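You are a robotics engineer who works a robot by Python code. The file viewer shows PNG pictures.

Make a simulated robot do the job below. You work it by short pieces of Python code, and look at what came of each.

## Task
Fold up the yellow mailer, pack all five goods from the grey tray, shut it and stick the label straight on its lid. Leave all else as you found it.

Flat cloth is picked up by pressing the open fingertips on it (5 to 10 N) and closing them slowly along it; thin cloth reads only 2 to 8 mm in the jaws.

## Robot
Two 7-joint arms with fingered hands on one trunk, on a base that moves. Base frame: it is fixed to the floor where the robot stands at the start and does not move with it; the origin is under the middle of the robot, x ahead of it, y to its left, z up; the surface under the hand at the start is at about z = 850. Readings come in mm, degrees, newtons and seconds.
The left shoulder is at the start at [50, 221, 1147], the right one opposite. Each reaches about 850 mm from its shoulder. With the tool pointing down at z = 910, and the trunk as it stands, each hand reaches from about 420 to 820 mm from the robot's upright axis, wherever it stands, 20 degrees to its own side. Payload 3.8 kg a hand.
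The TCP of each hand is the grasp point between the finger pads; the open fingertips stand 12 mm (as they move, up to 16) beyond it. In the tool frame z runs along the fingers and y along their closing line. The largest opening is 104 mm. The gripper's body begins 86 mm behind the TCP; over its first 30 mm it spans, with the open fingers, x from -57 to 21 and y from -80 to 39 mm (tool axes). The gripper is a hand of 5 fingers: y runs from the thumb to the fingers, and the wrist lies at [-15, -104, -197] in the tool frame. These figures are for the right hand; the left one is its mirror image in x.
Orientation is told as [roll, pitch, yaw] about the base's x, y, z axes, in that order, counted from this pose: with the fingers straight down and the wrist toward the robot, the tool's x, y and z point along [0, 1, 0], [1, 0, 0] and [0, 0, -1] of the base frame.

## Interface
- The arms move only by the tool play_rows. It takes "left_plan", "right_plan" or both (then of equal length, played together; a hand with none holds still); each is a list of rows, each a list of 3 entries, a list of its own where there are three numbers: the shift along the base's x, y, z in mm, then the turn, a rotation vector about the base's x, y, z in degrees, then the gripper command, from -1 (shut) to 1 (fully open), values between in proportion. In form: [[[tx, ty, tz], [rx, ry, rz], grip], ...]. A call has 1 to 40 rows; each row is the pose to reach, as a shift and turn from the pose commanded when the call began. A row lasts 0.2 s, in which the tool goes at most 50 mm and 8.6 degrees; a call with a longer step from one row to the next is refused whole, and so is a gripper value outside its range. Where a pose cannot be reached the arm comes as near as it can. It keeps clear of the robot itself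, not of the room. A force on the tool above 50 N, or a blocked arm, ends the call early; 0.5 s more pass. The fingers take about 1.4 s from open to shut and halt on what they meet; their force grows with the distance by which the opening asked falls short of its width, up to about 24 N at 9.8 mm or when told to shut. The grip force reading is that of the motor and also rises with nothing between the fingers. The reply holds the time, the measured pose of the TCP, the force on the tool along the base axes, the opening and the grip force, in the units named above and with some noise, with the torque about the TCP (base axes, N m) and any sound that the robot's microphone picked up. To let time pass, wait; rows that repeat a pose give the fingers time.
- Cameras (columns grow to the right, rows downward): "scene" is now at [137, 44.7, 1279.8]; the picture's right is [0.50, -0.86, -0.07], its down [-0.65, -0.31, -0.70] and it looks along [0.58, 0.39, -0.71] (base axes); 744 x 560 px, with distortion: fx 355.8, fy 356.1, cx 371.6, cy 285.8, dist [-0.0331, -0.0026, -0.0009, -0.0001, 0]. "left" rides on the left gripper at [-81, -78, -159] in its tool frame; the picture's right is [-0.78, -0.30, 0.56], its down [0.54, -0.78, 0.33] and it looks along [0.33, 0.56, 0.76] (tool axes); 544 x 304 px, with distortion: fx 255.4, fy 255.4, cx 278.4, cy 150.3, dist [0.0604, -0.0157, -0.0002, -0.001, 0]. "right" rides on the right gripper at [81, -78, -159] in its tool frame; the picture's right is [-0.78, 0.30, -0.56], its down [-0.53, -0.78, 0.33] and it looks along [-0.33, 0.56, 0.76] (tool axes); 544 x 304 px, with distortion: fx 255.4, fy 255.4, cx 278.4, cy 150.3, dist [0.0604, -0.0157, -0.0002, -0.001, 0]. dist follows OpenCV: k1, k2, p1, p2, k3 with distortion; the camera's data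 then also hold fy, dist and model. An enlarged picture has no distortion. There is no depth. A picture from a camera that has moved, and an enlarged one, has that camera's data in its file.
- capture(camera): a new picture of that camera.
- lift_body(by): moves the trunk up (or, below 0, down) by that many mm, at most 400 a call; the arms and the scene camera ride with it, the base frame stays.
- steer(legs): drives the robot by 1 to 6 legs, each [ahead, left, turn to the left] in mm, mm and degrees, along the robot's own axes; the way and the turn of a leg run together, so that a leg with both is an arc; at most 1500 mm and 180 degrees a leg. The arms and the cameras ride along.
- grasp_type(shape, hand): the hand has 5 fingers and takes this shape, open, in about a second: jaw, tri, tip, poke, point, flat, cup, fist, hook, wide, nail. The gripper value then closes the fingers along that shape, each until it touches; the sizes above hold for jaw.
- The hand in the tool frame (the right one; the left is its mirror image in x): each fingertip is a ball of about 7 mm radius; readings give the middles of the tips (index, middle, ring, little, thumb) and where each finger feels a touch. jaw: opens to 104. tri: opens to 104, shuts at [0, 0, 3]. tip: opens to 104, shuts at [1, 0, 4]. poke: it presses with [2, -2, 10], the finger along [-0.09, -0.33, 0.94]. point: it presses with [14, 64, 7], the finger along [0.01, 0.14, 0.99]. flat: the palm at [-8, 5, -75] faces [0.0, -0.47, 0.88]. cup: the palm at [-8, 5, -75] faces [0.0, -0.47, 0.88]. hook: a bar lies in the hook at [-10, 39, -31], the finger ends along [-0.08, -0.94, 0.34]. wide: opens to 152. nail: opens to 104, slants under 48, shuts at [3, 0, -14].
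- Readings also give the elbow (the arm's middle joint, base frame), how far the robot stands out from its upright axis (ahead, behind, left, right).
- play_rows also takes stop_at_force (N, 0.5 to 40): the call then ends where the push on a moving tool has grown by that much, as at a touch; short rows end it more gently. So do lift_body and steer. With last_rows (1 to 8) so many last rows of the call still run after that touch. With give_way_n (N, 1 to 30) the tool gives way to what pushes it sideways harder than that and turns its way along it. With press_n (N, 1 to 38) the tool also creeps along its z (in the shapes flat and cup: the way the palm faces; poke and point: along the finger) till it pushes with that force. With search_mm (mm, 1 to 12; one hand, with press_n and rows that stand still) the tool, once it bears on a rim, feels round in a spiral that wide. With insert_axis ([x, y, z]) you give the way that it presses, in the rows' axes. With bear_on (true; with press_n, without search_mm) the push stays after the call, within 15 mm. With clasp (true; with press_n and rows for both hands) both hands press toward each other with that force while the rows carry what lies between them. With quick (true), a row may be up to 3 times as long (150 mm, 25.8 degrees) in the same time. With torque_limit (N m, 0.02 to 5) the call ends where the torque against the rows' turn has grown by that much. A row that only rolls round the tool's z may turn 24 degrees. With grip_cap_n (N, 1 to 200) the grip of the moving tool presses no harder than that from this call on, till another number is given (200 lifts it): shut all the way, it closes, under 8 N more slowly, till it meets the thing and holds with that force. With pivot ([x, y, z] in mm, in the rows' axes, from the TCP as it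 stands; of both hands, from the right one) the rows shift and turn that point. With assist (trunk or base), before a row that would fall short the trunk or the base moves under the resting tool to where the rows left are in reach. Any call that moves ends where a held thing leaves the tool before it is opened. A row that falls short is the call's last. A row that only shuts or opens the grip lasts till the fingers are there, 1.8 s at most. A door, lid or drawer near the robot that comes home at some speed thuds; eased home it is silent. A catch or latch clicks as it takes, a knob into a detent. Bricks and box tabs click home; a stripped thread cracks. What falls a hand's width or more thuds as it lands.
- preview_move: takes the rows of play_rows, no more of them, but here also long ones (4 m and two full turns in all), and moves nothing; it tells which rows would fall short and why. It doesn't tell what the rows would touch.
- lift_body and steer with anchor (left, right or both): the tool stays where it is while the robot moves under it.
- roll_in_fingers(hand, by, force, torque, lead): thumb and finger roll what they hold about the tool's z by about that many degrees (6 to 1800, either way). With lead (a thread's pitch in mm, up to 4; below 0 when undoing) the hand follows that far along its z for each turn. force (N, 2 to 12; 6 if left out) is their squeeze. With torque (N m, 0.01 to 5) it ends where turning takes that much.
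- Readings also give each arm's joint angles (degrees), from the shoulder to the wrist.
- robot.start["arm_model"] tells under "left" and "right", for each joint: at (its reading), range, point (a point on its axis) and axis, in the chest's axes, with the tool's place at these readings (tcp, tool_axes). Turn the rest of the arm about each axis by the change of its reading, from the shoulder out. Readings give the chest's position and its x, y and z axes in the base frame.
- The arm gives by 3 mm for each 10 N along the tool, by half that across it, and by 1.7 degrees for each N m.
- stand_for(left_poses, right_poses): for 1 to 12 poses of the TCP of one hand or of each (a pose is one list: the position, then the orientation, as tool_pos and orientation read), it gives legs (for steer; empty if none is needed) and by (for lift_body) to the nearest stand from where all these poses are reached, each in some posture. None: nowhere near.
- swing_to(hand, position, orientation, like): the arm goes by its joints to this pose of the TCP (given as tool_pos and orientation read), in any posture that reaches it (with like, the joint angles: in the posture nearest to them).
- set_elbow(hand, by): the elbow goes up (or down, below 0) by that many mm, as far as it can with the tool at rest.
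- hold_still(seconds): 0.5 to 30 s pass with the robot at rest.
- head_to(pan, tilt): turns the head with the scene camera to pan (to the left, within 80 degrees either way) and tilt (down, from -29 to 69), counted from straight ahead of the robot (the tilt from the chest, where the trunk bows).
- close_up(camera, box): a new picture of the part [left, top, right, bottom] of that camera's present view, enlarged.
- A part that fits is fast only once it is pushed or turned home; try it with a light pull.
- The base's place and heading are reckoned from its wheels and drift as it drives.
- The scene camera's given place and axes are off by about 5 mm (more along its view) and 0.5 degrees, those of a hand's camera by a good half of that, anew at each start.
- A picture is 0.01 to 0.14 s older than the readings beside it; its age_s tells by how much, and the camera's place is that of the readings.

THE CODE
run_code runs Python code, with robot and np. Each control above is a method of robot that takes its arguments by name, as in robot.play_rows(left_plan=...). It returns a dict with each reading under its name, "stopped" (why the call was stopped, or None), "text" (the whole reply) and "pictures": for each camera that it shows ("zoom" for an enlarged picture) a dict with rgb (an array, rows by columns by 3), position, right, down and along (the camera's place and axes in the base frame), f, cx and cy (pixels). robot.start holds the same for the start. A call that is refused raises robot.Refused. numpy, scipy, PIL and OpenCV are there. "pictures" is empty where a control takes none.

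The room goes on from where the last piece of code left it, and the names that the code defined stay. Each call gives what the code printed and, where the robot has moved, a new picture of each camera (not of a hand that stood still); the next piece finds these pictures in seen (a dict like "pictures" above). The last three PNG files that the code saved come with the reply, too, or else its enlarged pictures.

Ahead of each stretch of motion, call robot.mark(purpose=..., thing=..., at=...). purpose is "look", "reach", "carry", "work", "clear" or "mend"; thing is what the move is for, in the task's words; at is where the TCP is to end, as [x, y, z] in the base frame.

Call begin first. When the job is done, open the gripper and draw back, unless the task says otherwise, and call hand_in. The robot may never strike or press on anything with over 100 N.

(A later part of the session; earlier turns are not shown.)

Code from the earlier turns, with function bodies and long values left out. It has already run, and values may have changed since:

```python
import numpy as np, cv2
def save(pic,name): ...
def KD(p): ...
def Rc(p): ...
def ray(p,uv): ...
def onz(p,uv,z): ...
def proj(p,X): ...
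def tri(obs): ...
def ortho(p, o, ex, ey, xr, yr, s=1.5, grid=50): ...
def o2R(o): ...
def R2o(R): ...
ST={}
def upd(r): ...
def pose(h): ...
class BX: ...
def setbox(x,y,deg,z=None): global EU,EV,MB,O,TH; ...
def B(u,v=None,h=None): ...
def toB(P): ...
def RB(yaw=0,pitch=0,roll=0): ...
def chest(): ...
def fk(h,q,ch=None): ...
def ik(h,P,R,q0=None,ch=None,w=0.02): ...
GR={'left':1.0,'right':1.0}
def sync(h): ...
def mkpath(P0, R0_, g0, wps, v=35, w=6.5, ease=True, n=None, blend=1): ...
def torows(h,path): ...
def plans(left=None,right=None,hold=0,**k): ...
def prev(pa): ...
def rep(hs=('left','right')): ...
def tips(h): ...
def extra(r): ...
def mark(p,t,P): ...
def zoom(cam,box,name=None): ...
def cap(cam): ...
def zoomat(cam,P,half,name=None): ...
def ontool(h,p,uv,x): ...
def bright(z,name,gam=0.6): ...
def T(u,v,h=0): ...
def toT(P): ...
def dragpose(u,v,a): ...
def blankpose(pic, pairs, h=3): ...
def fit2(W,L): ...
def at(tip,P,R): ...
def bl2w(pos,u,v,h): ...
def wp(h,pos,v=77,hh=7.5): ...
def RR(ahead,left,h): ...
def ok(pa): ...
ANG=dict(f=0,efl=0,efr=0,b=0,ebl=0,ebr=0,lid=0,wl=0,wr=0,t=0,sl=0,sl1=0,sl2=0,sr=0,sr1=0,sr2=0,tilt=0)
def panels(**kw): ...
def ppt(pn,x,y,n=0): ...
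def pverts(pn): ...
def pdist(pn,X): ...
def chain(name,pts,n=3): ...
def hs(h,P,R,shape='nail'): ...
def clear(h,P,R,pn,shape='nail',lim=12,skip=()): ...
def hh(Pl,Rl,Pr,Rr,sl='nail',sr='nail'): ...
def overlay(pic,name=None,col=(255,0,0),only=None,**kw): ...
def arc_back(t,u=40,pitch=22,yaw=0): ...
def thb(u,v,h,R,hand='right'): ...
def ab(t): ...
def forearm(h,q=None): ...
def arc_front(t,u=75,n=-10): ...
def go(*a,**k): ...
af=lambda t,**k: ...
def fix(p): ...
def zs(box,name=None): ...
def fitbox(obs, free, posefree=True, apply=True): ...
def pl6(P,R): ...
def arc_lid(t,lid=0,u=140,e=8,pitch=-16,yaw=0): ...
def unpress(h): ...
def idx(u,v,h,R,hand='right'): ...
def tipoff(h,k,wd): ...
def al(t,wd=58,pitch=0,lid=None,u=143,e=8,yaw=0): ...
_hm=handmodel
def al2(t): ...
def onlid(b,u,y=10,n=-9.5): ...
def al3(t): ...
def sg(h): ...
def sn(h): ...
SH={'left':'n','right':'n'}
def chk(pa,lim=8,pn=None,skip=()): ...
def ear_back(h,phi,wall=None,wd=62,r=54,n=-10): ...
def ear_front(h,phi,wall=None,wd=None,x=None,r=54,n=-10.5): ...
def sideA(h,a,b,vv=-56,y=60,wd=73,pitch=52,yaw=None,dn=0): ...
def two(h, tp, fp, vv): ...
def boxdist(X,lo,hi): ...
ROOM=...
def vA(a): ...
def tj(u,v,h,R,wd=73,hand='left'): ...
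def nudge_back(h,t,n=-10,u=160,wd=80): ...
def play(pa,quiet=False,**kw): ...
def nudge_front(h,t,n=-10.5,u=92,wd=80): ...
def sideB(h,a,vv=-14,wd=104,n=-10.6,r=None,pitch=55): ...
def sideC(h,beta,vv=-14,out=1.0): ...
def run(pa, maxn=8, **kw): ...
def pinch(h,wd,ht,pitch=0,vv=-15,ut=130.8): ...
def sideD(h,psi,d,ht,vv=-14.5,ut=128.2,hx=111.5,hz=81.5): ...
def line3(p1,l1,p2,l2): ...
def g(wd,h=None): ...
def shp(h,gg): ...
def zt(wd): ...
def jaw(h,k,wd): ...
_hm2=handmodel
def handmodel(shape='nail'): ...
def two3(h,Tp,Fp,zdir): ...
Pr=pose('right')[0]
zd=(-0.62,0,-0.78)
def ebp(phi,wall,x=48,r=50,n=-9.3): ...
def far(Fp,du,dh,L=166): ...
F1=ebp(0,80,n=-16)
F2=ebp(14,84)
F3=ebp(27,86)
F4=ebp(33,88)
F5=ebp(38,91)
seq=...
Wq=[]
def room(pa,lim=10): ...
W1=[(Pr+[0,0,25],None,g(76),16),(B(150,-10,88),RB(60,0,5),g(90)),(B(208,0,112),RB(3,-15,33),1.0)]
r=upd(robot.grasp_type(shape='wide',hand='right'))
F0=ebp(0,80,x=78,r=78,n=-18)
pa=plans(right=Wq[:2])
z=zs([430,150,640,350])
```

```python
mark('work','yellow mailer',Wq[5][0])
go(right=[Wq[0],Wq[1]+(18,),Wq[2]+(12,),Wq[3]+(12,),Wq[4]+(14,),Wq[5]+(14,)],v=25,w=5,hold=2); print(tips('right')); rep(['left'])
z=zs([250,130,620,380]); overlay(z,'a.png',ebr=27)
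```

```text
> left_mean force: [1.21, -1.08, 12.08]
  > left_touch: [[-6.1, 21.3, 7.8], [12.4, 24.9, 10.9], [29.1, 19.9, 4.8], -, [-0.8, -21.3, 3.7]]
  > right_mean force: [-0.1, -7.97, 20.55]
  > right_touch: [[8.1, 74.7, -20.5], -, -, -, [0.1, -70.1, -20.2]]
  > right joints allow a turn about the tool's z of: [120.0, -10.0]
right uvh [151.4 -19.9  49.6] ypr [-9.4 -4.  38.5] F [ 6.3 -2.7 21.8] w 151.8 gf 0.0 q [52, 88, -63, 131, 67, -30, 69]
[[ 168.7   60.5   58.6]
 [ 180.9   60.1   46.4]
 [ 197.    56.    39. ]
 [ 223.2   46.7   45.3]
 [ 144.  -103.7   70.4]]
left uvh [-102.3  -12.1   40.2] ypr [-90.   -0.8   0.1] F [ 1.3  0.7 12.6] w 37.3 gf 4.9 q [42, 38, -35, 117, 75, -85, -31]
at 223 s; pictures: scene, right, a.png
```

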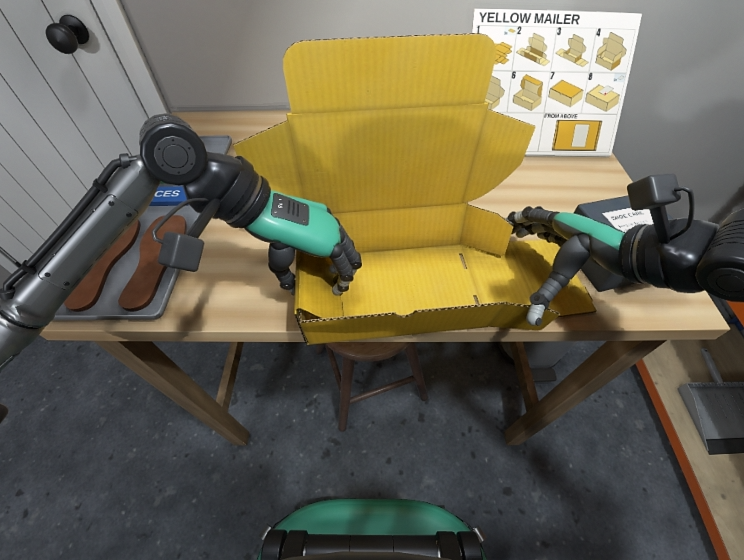

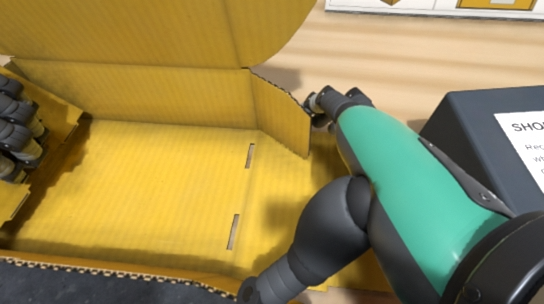

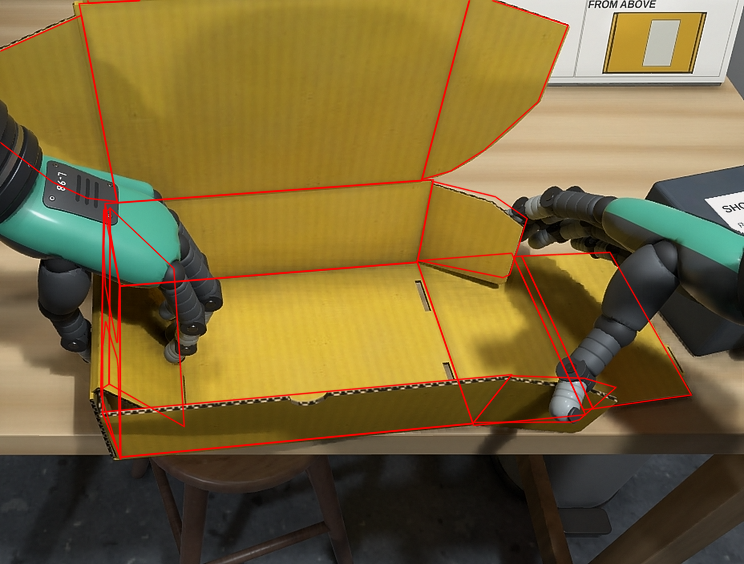

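```python
G1=ebp(36,81,x=52); G2=ebp(46,81,x=52)
Wr=[two3('right',far(F3+[0,0,3],-20,30),F3+[0,0,3],zd)+(8,),two3('right',far(G1,-18,28),G1,zd)+(10,),two3('right',far(G2,-15,24),G2,zd)+(10,),two3('right',far(G2,-18,3),G2,zd)+(10,)]
for w_ in Wr: print(toB(w_[0]+w_[1]@jaw('right','t',151)))
mark('mend','yellow mailer',Wr[-1][0])
go(right=Wr,w=4,hold=2); print(tips('right')); rep(['left'])
z=zs([250,130,620,380]); overlay(z,'a.png',ebr=46)
```

```text
[147.5 -98.7  84.5]
[ 146.7 -101.7   85.4]
[ 145.2 -110.2   82.6]
[ 142.2 -111.6   61.5]
  > left_mean force: [0.4, -1.42, 11.82]
  > left_touch: [[-6.7, 21.7, 7.1], [12.3, 24.0, 9.4], [29.6, 20.2, 5.1], -, [-0.2, -20.3, 2.7]]
  > right_mean force: [0.68, -0.72, 1.95]
  > right_touch: [[10.0, 75.6, -15.3], -, -, -, [-2.9, -55.7, -26.3]]
  > right joints allow a turn about the tool's z of: [130.0, -10.0]
right uvh [146.2 -27.1  49.3] ypr [-8.1 -2.2 38.3] F [ 0.9 -0.5  1.6] w 150.8 gf 0.0 q [51, 89, -63, 133, 64, -27, 69]
[[ 161.3   53.8   61.2]
 [ 173.9   53.6   48.7]
 [ 190.1   50.1   41.4]
 [ 216.5   41.2   47.7]
 [ 143.3 -110.7   65.4]]
left uvh [-102.7  -12.3   39.8] ypr [-90.   -0.8   0. ] F [ 1.4 -0.6 12.7] w 37.7 gf 5.4 q [42, 38, -35, 117, 75, -85, -31]
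at 225 s; pictures: scene, right, a.png
```

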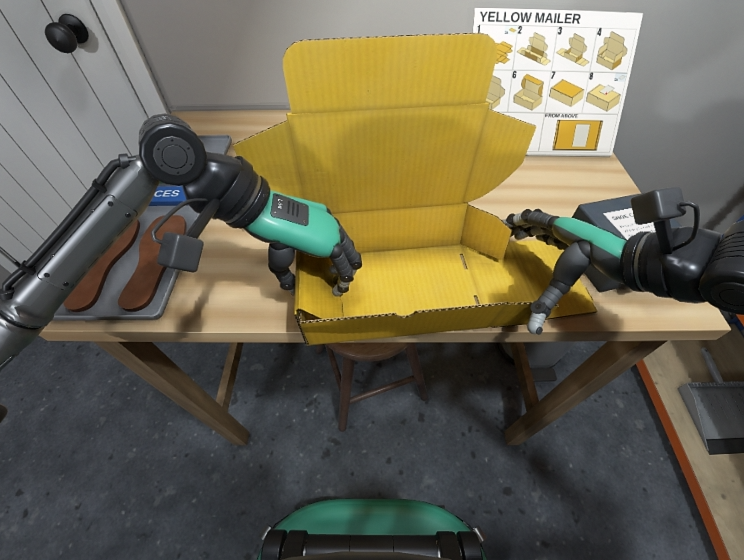

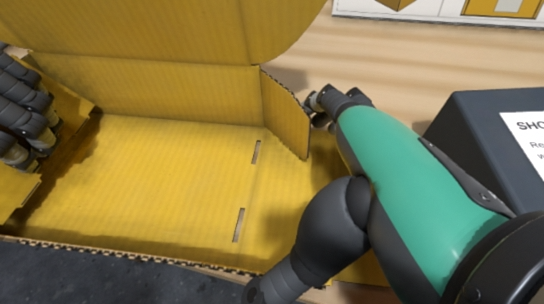

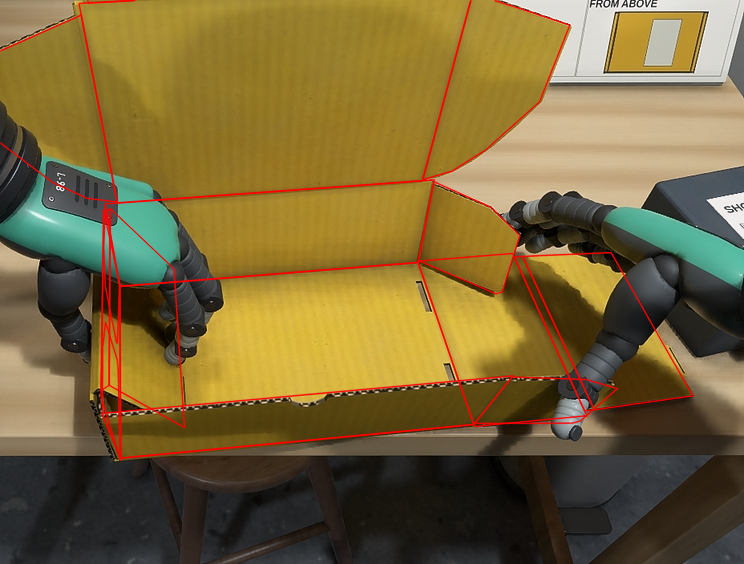

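```python
import inspect
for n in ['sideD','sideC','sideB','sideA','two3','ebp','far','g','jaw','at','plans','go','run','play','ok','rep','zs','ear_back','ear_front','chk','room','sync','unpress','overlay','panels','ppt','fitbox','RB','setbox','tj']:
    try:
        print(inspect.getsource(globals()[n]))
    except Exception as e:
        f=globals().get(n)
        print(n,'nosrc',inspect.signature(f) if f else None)
rep()
print(ANG)
```

```text
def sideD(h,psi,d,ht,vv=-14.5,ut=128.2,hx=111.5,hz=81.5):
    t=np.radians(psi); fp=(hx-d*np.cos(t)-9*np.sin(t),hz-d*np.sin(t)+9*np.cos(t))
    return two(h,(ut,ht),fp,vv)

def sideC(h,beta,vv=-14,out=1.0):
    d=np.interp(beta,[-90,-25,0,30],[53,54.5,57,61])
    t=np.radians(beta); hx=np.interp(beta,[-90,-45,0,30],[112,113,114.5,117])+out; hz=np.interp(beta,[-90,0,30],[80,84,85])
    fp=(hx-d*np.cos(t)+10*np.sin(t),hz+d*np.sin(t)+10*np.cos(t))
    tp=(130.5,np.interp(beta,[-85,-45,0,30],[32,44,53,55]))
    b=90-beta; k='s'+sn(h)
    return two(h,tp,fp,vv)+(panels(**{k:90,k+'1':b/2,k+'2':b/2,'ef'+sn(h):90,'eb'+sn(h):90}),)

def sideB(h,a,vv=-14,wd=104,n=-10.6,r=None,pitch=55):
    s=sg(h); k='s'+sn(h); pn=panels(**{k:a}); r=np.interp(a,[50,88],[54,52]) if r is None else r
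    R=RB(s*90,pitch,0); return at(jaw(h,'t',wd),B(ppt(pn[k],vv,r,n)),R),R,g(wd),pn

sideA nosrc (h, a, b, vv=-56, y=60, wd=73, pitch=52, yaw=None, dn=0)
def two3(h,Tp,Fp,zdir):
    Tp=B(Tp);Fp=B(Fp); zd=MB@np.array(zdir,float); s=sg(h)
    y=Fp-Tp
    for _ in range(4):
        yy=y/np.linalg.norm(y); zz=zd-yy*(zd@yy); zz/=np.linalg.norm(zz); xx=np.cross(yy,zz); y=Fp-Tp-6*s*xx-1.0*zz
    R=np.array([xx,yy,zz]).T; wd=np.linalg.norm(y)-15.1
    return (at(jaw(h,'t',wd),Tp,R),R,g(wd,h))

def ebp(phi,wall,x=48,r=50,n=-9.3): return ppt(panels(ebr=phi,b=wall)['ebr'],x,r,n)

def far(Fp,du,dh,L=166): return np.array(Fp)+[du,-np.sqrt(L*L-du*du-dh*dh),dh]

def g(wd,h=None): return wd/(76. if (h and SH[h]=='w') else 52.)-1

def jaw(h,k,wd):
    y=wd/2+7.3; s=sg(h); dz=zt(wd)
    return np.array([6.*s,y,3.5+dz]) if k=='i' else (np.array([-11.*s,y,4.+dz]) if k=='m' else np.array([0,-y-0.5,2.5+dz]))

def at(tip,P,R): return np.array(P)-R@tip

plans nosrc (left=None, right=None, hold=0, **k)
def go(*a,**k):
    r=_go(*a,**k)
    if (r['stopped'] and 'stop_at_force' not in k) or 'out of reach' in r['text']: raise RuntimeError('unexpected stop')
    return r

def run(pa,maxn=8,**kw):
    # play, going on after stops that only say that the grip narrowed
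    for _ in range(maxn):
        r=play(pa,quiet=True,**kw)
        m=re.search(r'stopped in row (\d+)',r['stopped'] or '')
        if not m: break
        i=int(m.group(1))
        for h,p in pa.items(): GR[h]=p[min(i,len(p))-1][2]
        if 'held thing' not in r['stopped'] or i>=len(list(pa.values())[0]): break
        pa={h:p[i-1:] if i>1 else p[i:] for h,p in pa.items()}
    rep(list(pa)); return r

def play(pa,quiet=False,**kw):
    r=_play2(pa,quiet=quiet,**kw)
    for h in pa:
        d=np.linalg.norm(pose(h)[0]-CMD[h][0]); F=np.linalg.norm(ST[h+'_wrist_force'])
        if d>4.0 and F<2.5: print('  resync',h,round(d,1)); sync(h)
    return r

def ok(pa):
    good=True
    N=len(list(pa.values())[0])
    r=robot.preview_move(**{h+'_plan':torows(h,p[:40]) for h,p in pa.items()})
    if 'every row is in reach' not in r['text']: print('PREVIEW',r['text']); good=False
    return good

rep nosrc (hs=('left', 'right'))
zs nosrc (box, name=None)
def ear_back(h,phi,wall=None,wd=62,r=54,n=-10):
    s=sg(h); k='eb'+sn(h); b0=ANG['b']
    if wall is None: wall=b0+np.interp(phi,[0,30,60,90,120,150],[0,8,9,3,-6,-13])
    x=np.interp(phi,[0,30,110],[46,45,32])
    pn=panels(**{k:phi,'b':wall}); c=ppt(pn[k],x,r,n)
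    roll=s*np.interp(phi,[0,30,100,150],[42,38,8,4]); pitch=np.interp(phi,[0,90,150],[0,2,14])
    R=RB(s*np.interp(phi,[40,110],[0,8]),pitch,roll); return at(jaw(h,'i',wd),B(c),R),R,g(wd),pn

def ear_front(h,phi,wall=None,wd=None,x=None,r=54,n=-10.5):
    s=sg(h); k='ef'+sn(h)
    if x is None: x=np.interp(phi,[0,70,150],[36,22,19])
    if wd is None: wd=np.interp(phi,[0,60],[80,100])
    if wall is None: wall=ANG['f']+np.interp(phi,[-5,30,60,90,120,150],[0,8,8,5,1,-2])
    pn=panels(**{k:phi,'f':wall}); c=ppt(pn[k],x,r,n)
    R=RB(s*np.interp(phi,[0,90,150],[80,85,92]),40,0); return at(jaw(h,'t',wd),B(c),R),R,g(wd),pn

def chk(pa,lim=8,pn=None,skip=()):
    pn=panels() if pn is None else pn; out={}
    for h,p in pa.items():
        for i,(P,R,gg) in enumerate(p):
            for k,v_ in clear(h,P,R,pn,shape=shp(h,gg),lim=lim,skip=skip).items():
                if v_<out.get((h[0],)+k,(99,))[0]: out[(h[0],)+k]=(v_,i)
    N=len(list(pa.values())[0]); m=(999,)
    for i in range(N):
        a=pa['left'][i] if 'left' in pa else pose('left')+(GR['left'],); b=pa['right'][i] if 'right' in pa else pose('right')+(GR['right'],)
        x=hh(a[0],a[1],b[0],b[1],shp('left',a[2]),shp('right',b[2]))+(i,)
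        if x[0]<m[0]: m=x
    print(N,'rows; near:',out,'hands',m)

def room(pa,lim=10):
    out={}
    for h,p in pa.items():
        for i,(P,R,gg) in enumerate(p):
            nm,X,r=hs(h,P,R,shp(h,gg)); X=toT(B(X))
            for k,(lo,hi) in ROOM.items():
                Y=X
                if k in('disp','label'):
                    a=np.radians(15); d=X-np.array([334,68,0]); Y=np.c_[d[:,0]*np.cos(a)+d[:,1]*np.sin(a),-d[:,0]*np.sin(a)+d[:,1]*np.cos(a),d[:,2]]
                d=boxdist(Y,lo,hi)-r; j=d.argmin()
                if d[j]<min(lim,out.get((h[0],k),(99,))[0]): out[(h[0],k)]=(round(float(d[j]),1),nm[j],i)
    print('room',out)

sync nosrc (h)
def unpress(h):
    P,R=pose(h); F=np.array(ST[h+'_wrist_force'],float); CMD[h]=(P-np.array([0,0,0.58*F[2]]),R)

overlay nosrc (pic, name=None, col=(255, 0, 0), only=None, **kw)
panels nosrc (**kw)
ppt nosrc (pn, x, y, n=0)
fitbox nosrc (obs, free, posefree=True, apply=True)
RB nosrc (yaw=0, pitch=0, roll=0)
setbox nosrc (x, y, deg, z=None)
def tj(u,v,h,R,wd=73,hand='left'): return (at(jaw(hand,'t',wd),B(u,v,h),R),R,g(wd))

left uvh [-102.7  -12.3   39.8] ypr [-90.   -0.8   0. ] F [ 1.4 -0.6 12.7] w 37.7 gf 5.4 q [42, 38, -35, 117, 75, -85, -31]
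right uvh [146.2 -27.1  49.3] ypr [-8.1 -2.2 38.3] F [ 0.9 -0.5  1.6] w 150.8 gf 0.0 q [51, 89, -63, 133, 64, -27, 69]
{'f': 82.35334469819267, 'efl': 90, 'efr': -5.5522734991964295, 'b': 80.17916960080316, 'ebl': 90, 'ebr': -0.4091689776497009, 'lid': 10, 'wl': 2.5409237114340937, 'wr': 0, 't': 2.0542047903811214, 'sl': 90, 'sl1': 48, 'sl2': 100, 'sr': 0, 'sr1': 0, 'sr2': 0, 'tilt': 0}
at 225 s; pictures: none, as the robot has not moved
```

```python
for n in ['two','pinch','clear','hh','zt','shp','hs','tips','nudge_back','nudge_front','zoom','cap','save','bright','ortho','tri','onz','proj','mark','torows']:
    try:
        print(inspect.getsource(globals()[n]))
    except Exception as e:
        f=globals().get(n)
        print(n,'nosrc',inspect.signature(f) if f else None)
print(tips('left')); print(tips('right'))
p=cap('scene'); 
print(type(p), p.keys() if isinstance(p,dict) else '')
save(bright(p['rgb']),'s.png') if True else None
```

```text
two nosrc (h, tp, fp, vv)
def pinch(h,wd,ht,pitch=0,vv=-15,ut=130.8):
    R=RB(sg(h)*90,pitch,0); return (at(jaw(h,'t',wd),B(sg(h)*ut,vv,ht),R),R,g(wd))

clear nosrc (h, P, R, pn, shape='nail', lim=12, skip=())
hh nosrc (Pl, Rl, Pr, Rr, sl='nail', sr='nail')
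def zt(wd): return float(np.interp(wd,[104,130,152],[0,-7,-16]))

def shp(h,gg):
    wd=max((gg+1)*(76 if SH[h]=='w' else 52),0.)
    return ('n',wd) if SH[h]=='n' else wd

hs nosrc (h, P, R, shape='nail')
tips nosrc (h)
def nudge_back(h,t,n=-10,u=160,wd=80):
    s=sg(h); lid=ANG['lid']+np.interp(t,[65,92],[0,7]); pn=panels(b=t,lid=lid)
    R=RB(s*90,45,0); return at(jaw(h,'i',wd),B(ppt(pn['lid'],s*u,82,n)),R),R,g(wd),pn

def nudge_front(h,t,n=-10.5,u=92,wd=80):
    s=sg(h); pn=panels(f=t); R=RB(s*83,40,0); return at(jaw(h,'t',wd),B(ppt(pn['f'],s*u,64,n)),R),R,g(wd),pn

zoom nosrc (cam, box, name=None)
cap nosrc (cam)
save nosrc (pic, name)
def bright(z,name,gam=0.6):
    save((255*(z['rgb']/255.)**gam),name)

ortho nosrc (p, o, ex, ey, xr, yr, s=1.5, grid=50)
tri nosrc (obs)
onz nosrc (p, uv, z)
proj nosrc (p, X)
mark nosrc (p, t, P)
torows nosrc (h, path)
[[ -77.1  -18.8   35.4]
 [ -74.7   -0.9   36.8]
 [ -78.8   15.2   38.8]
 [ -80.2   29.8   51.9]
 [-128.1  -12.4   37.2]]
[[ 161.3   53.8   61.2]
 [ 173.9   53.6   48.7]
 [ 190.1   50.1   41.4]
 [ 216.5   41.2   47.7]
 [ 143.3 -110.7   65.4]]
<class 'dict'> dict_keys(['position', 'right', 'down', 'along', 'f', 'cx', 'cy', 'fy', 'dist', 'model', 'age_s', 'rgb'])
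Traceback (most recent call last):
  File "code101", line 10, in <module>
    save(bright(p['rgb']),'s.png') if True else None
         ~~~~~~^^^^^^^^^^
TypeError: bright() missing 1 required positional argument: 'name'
at 225 s; pictures: none, as the robot has not moved
```

```python
p=cap('scene'); bright(p,'s.png')
pl=cap('left'); bright(pl,'l.png')
z=zs([230,200,530,440]); bright(z,'z.png')
```

```text
at 225 s; pictures: s.png, l.png, z.png
```

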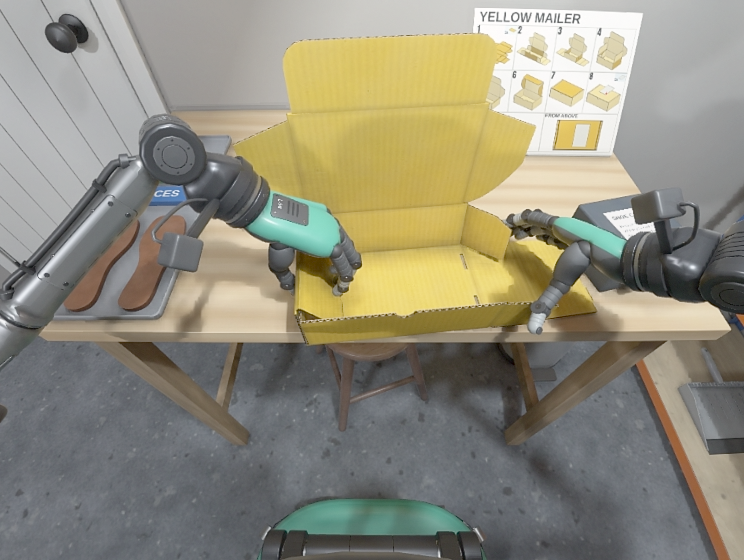

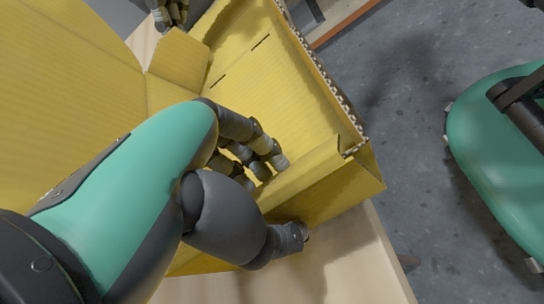

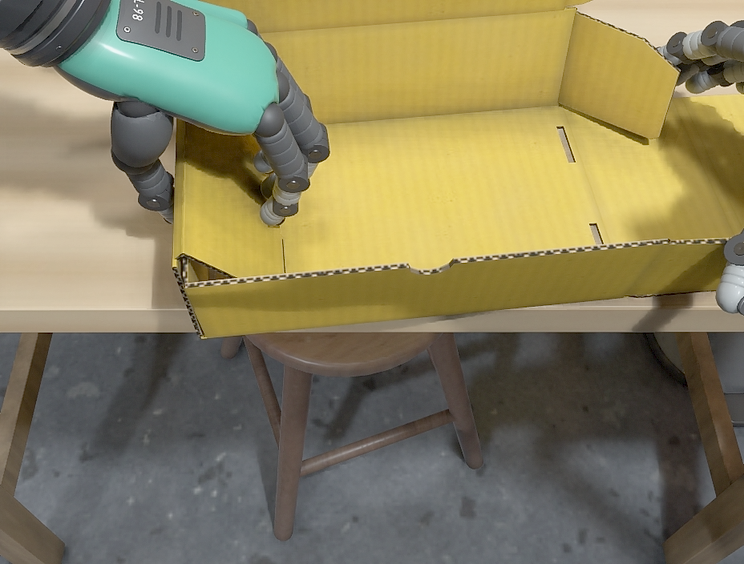

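```python
zd=(-0.62,0,-0.78)
for ph,w in [(46,81),(48,86),(50,91)]:
    print(ph,w,ebp(ph,w,x=52).round(1))
A=sideD('left',40,54,38); print(toB(A[0]).round(1),(A[2]+1)*52)
for tv,G in [(-96,ebp(46,81,x=52)),(-84,ebp(50,91,x=52))]:
    W=two3('right',(142,tv,60),G,zd); print(toB(W[0]).round(1),(W[2]+1)*76)
    nm,X,r=hs('right',W[0],W[1],shp('right',W[2]))
    for n_,x_,r_ in zip(nm,X,r):
        if 'th' in n_ or n_.startswith('t'): print('   ',n_,x_.round(1),r_)
print({k:ST[k] for k in ST if k.startswith('right') and 'elbow' not in k})
pr=cap('right'); bright(pr,'r.png')
z=zs([470,180,650,350]); bright(z,'z.png')
```

```text
46 81 [160.1  53.5  58.5]
48 86 [159.1  47.3  56.5]
50 91 [158.   41.3  53.9]
[-96.6 -14.5  48.3] 50.64949674131322
[149.6 -21.   52.5] 135.37052179593903
    ttip [142. -96.  60.] 7.5
    thb [156.8 -95.2  78.4] 10.0
    thb [163.3 -94.2  86.3] 11.0
    thb [169.8 -93.1  94.3] 12.0
    thb [176.3 -92.  102.2] 13.0
    thb [185.  -82.2 110.9] 14.666666666666668
    thb [193.7 -72.3 119.6] 16.333333333333336
    thb [202.4 -62.5 128.3] 18.0
[153.  -21.7  55.9] 111.18561255913917
    ttip [142. -84.  60.] 7.5
    thb [156.9 -82.7  78.3] 10.0
    thb [163.8 -83.4  87.3] 11.0
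    thb [170.8 -84.1  96.2] 12.0
    thb [177.7 -84.9 105.2] 13.0
    thb [187.  -76.8 114.5] 14.666666666666668
    thb [196.2 -68.7 123.9] 16.333333333333336
    thb [205.5 -60.7 133.2] 18.0
{'right_tool_pos': [405.5, 78.4, 899.3], 'right_orientation': [38.3, 2.2, 13.4], 'right_wrist_force': [-0.1, -1.0, 1.6], 'right_wrist_torque': [-0.07, 0.15, -0.01], 'right_width': 150.8, 'right_grasp_force': 0.0, 'right_shape': 'wide', 'right_fingertips': [[6.6, 81.7, -14.0], [-10.9, 83.7, -12.0], [-28.5, 82.8, -16.5], [-46.2, 77.5, -38.2], [1.0, -83.8, -15.6]], 'right_joint angles': [50.8, 89.3, -62.9, 133.1, 64.0, -27.0, 69.4], "right joints allow a turn about the tool's z of": [130.0, -10.0], 'right_mean force': [0.68, -0.72, 1.95], 'right_touch': [[10.0, 75.6, -15.3], None, None, None, [-2.9, -55.7, -26.3]], 'right hand out of reach, approached as far as the arm can': 'row 7 (row 7: joint 4 at its end (1 is at the shoulder); short by 9.0 mm and 3.0 degrees)', 'right_still pressing with': 20}
at 225 s; pictures: r.png, z.png
```

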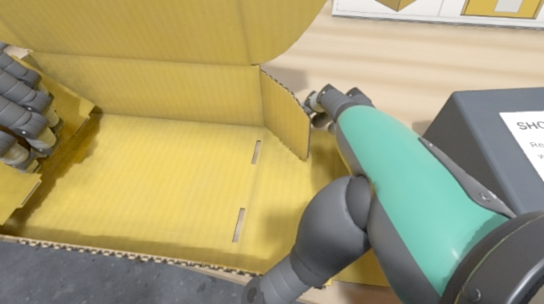

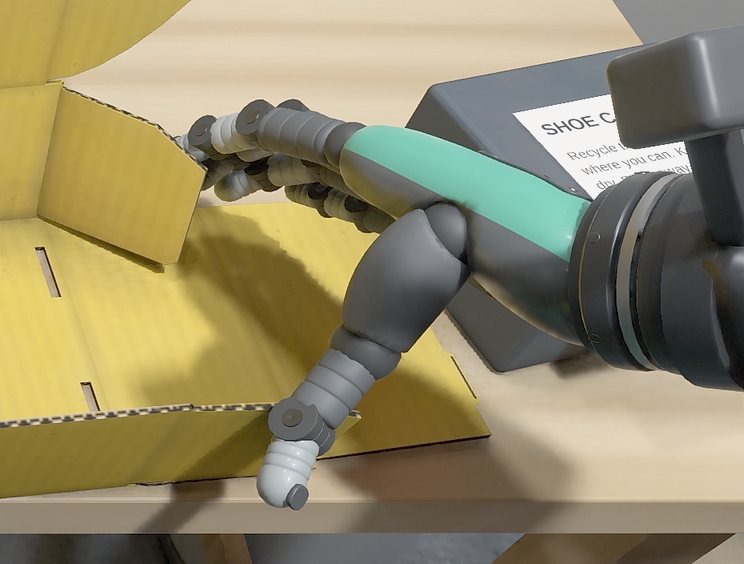

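```python
L=[sideD('left',60,54.5,37),sideD('left',50,54,37.5),sideD('left',40,54,38)]
W1=two3('right',(142.5,-103,66),ebp(46,81,x=52),zd)
W2=two3('right',(142,-95,66),ebp(47,84,x=52),zd)
W3=two3('right',(142,-86,65),ebp(50,91,x=52),zd)
pa=plans(left=L,right=[W1],v=6,w=4)
print({h:len(p) for h,p in pa.items()},ok(pa))
mark('work','yellow mailer: ease the left inner wall, right the long walls',L[-1][0])
r=run(pa)
print(tips('left'),tips('right'),ST['left_touch'],ST['right_touch'])
```

```text
{'left': 6, 'right': 6} True
  > left_touch: [-, -, -, -, [1.5, -28.0, 5.7]]
  > right_touch: [[8.7, 74.0, -8.9], -, -, -, [-2.5, -53.6, -21.0]]
  > left joints allow a turn about the tool's z of: [160.0, -110.0]
  > right joints allow a turn about the tool's z of: [130.0, -10.0]
left uvh [-97.4 -14.3  47.7] ypr [-89.9  13.7  -0.5] F [-2.2 -0.6  0.2] w 52.0 gf 0.1 q [32, 40, -27, 117, 84, -75, -40]
right uvh [148.4 -24.8  53. ] ypr [-8.4 -4.  38.3] F [ 1.5  0.9 -0.3] w 146.3 gf 4.7 q [52, 89, -62, 132, 69, -29, 67]
[[ -64.1  -20.1   51.3]
 [ -64.4   -3.2   52. ]
 [ -66.7   13.7   55. ]
 [ -67.6   27.9   66.7]
 [-129.1  -14.    35.6]] [[ 161.8   51.6   60.4]
 [ 174.1   50.    48.6]
 [ 185.4   44.7   38.1]
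 [ 211.6   37.3   43.9]
 [ 143.7 -102.    67.9]] [None, None, None, None, [1.5, -28.0, 5.7]] [[8.7, 74.0, -8.9], None, None, None, [-2.5, -53.6, -21.0]]
at 227 s; pictures: scene, right, left
```

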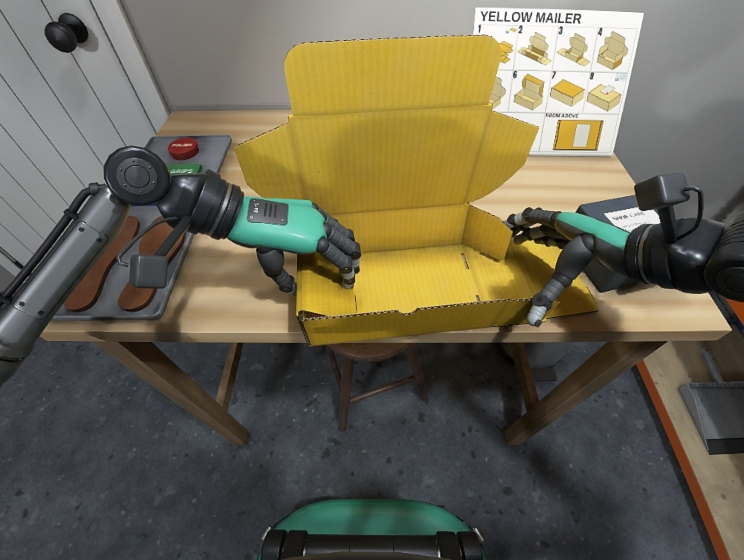

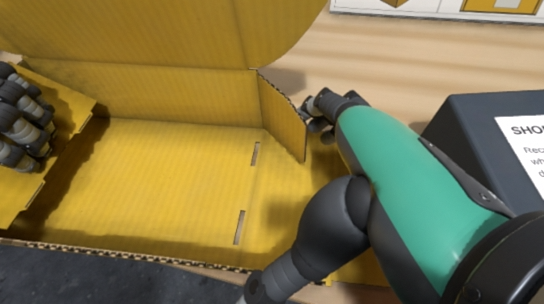

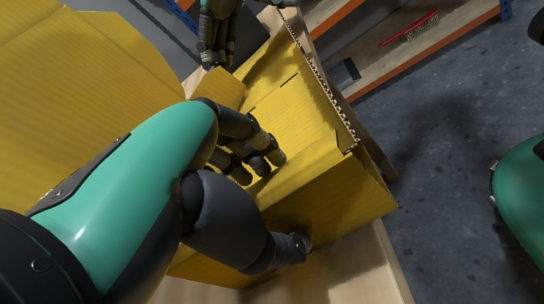

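```python
print((W1[2]+1)*76)
z=zs([260,220,420,360]); bright(z,'z.png')
z2=zoom('right',[0,40,220,260]); bright(z2,'z2.png')
z3=zoom('left',[200,60,420,280]); bright(z3,'z3.png')
```

```text
142.44261050481137
at 227 s; pictures: z.png, z2.png, z3.png
```

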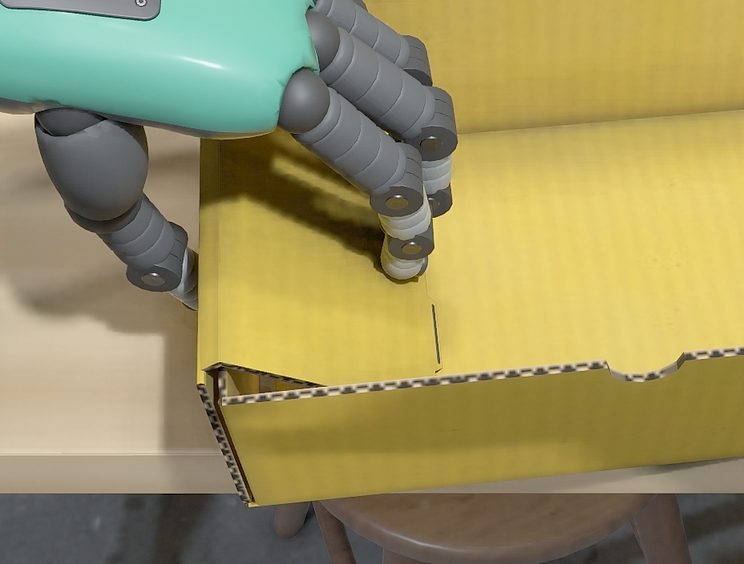

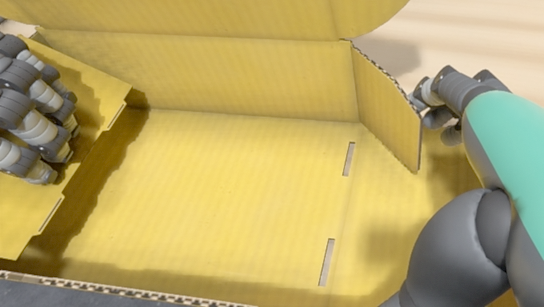

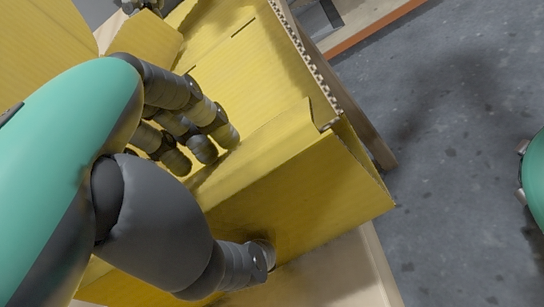

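```python
z=zs([270,170,570,390]); overlay(z,'z.png',sl=90,sl1=45,sl2=85,ebr=50)
pr=zoom('right',[0,20,400,304]); overlay(pr,'r.png',sl=90,sl1=45,sl2=85,ebr=50)
```

```text
at 227 s; pictures: z.png, r.png
```

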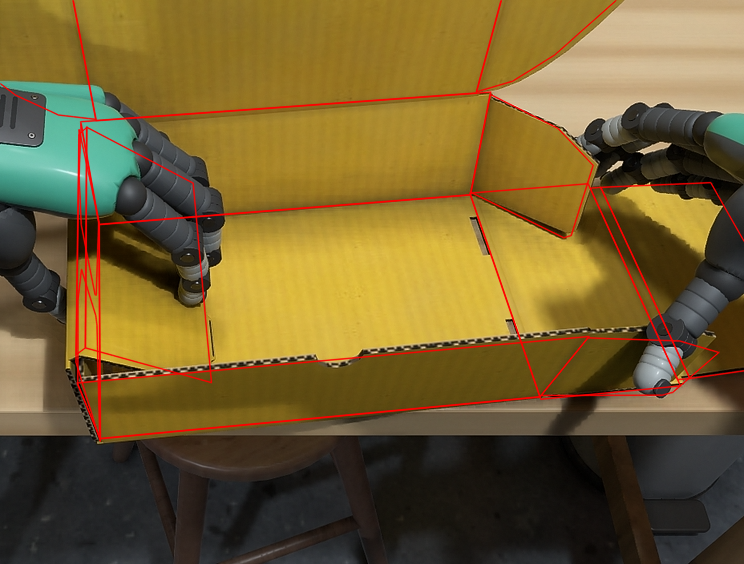

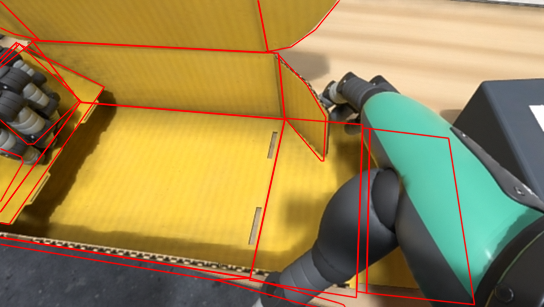

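```python
W2=two3('right',(142,-97,66),ebp(49,86,x=52),zd)
W3=two3('right',(142,-89,65.5),ebp(50,91,x=52),zd)
print((W2[2]+1)*76,(W3[2]+1)*76)
pa=plans(right=[W2,W3],v=4,w=3,hold=1); print(len(pa['right']),ok(pa))
mark('work','yellow mailer: hold both long walls upright',W3[0])
r=run(pa)
print(tips('left'),tips('right'),ST['left_touch'],ST['right_touch'])
z=zs([270,170,570,390]); overlay(z,'z.png',sl=90,sl1=45,sl2=85,ebr=50,f=90,b=90,efr=5)
pr=zoom('right',[0,20,400,304]); overlay(pr,'r.png',sl=90,sl1=45,sl2=85,ebr=50,f=90,b=90,efr=5)
```

```text
129.5966673628953 116.51622076554875
4 True
  > left_touch: [-, -, -, -, [-0.3, -27.5, 5.0]]
  > right_touch: [[7.9, 69.0, -7.0], -, -, -, [-1.5, -57.6, -11.8]]
  > right joints allow a turn about the tool's z of: [130.0, -10.0]
  > stopped in row 4 (right hand): the held thing left the tool; the commanded pose is now the measured one
STOPPED stopped in row 4 (right hand): the held thing left the tool; the commanded pose is now the measured one
right uvh [153.7 -26.6  58.6] ypr [-9.3 -5.6 38.2] F [-0.7  1.2  0.1] w 139.1 gf 10.4 q [52, 90, -61, 132, 72, -31, 66]
[[ -64.4  -20.1   51.2]
 [ -64.7   -3.3   51.9]
 [ -66.9   13.6   54.9]
 [ -67.8   27.9   66.5]
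 [-128.5  -14.7   36.8]] [[166.3  46.6  61.8]
 [178.7  44.9  49.6]
 [190.9  39.9  40.5]
 [216.   33.   47.4]
 [144.9 -93.   68.4]] [None, None, None, None, [-0.3, -27.5, 5.0]] [[7.9, 69.0, -7.0], None, None, None, [-1.5, -57.6, -11.8]]
at 230 s; pictures: scene, right, z.png, r.png
```

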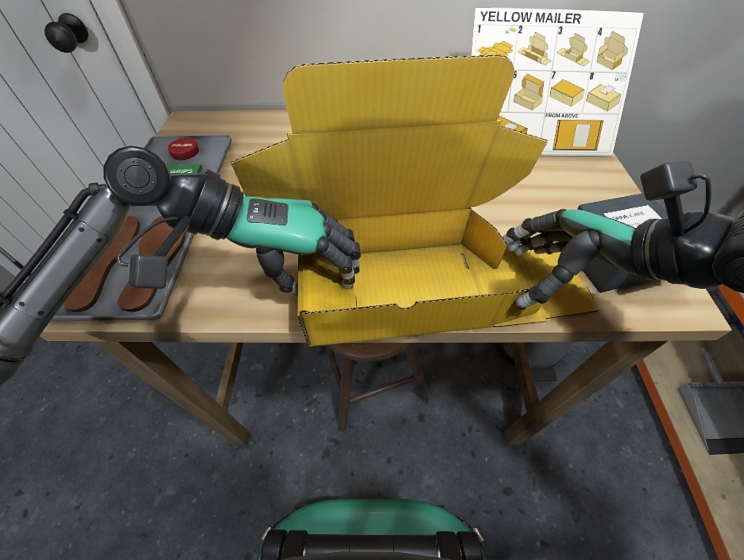

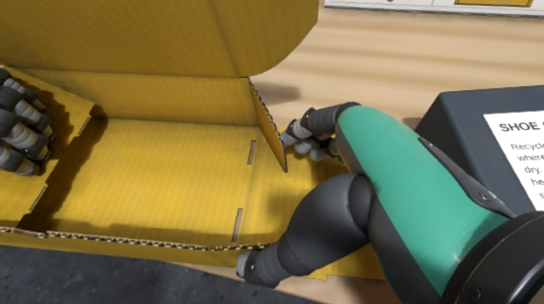

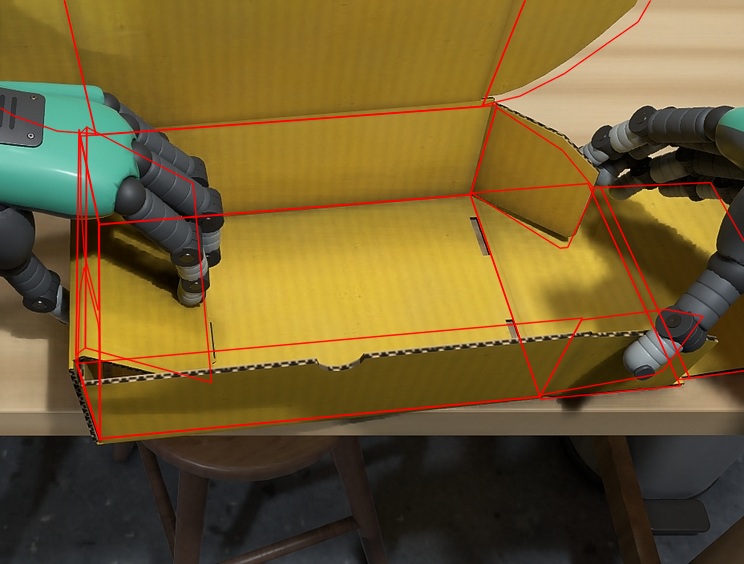

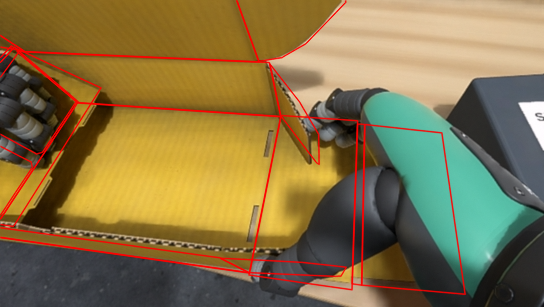

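```python
r=robot.hold_still(seconds=0.5); upd(r); rep()
print(tips('left'),tips('right'),ST['left_touch'],ST['right_touch'])
z=zs([270,170,570,390]); overlay(z,'z.png',sl=90,sl1=45,sl2=85,ebr=50,f=90,b=90,efr=5)
pr=zoom('right',[0,20,400,304]); overlay(pr,'r.png',sl=90,sl1=45,sl2=85,ebr=50,f=90,b=90,efr=5)
```

```text
left uvh [-97.5 -14.1  47.3] ypr [-90.   13.8  -0.6] F [-2.4 -0.4  0.4] w 50.2 gf 0.0 q [32, 40, -27, 117, 84, -75, -40]
right uvh [153.5 -26.1  58.5] ypr [-9.3 -5.6 38.2] F [0.1 0.5 1. ] w 92.4 gf 0.4 q [52, 89, -61, 132, 72, -31, 66]
[[ -64.2  -20.    51. ]
 [ -64.5   -3.1   51.7]
 [ -66.8   13.8   54.7]
 [ -67.7   28.    66.3]
 [-128.4  -14.5   36.6]] [[155.4  29.4  53. ]
 [166.7  22.6  43. ]
 [181.8  16.3  37.4]
 [204.3  13.5  38.4]
 [142.5 -77.   60.8]] [None, None, None, None, [0.1, -28.2, 4.3]] [[8.6, 51.4, 7.0], None, None, None, None]
at 231 s; pictures: scene, right, z.png, r.png
```

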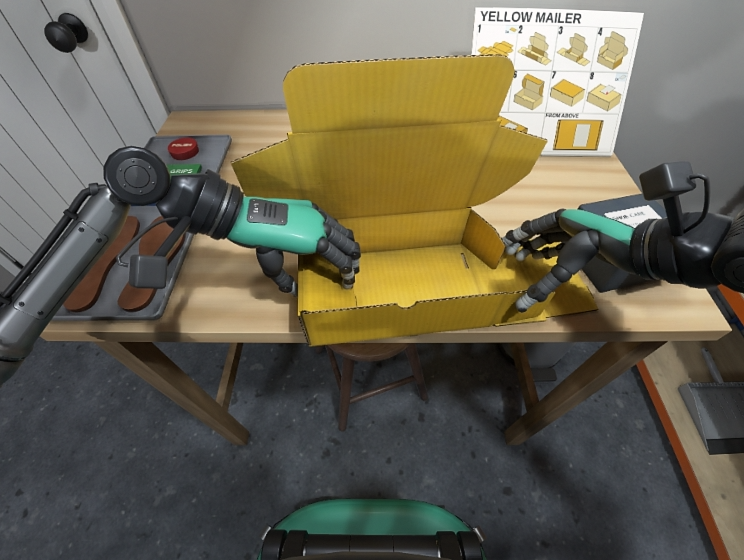

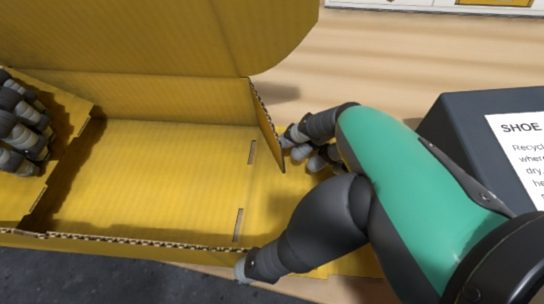

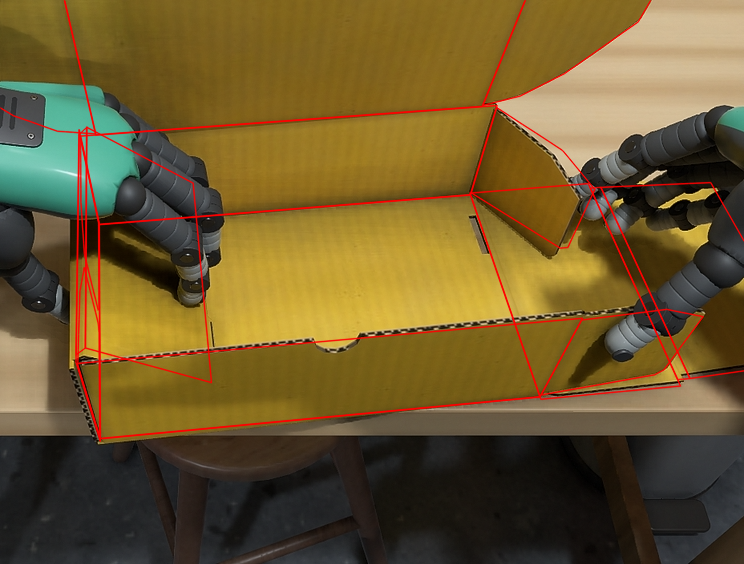

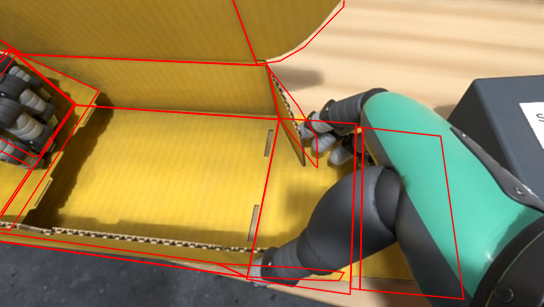

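```python
ANG.update(f=91,b=90,ebr=58,efr=8,sl1=45,sl2=85)
z=zs([280,270,380,350]); bright(z,'z.png'); 
z3=zoom('left',[290,100,410,230]); bright(z3,'z3.png')
z4=zs([280,270,380,350]); overlay(z4,'z4.png')
```

```text
at 231 s; pictures: z.png, z3.png, z4.png
```

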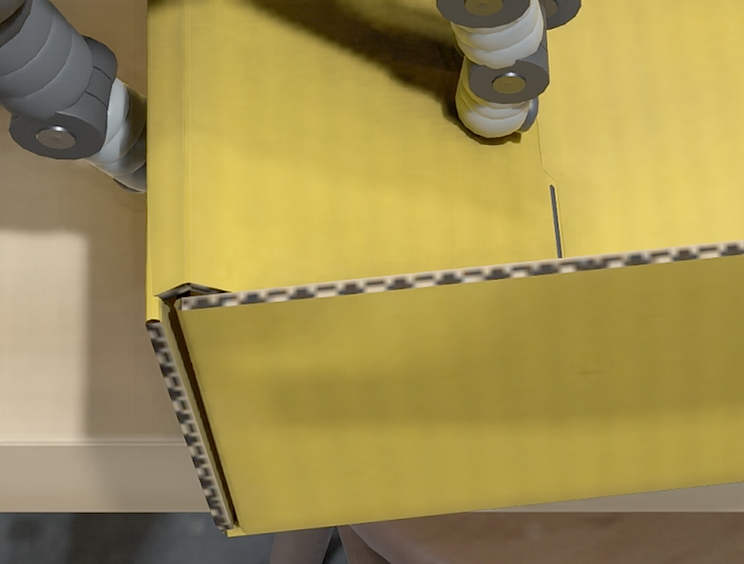

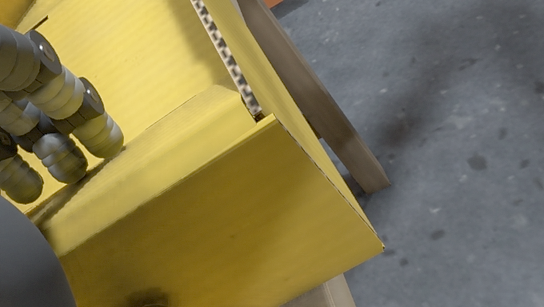

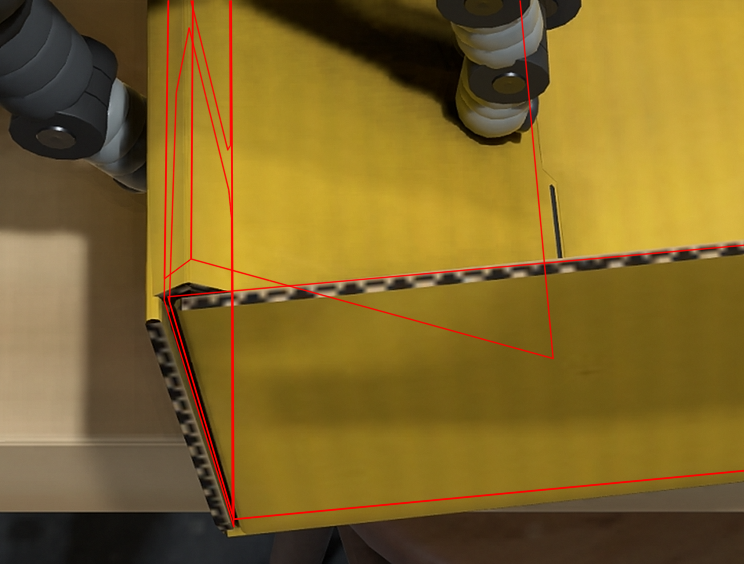

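```python
L=[sideD('left',43,54,31,ut=128.8,hx=112.5,hz=81.5),sideD('left',52,54,29,ut=128.6,hx=113,hz=81.3),sideD('left',62,54,28,ut=128.4,hx=113.3,hz=80.5),sideD('left',73,54,28,ut=128.2,hx=113.5,hz=79.8)]
for w in L: print(toB(w[0]).round(1),round((w[2]+1)*52,1))
pa=plans(left=L,v=4,w=4,hold=1); print(len(pa['left']),ok(pa))
mark('work','yellow mailer: fold the left inner wall down',L[-1][0])
r=run(pa)
print(tips('left'),ST['left_touch'],ST['right_touch'])
z=zs([280,250,400,350]); bright(z,'z.png')
pr=zoom('right',[0,40,220,260]); bright(pr,'r.png')
```

```text
[-98.4 -14.5  43.6] 50.1
[-101.   -14.5   39.1] 42.9
[-104.4  -14.5   35. ] 34.1
[-108.6  -14.5   31.9] 24.1
9 True
  > left_touch: [[-5.3, 11.1, 4.5], -, -, -, [0.1, -11.8, 3.2]]
  > right_touch: [[8.2, 50.7, 7.2], -, -, -, [-0.3, -42.1, -12.3]]
  > left joints allow a turn about the tool's z of: [160.0, -100.0]
left uvh [-107.6  -14.5   33. ] ypr [-89.8   4.3  -0.4] F [-3.7 -1.4  2.6] w 26.5 gf 5.2 q [36, 41, -32, 118, 78, -80, -35]
[[ -89.5  -20.6   31.6]
 [ -87.7   -3.1   31.6]
 [ -89.6   13.3   33.6]
 [ -88.6   27.6   46.5]
 [-125.5  -13.8   29.5]] [[-5.3, 11.1, 4.5], None, None, None, [0.1, -11.8, 3.2]] [[8.2, 50.7, 7.2], None, None, None, [-0.3, -42.1, -12.3]]
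at 234 s; pictures: scene, left, z.png, r.png
```

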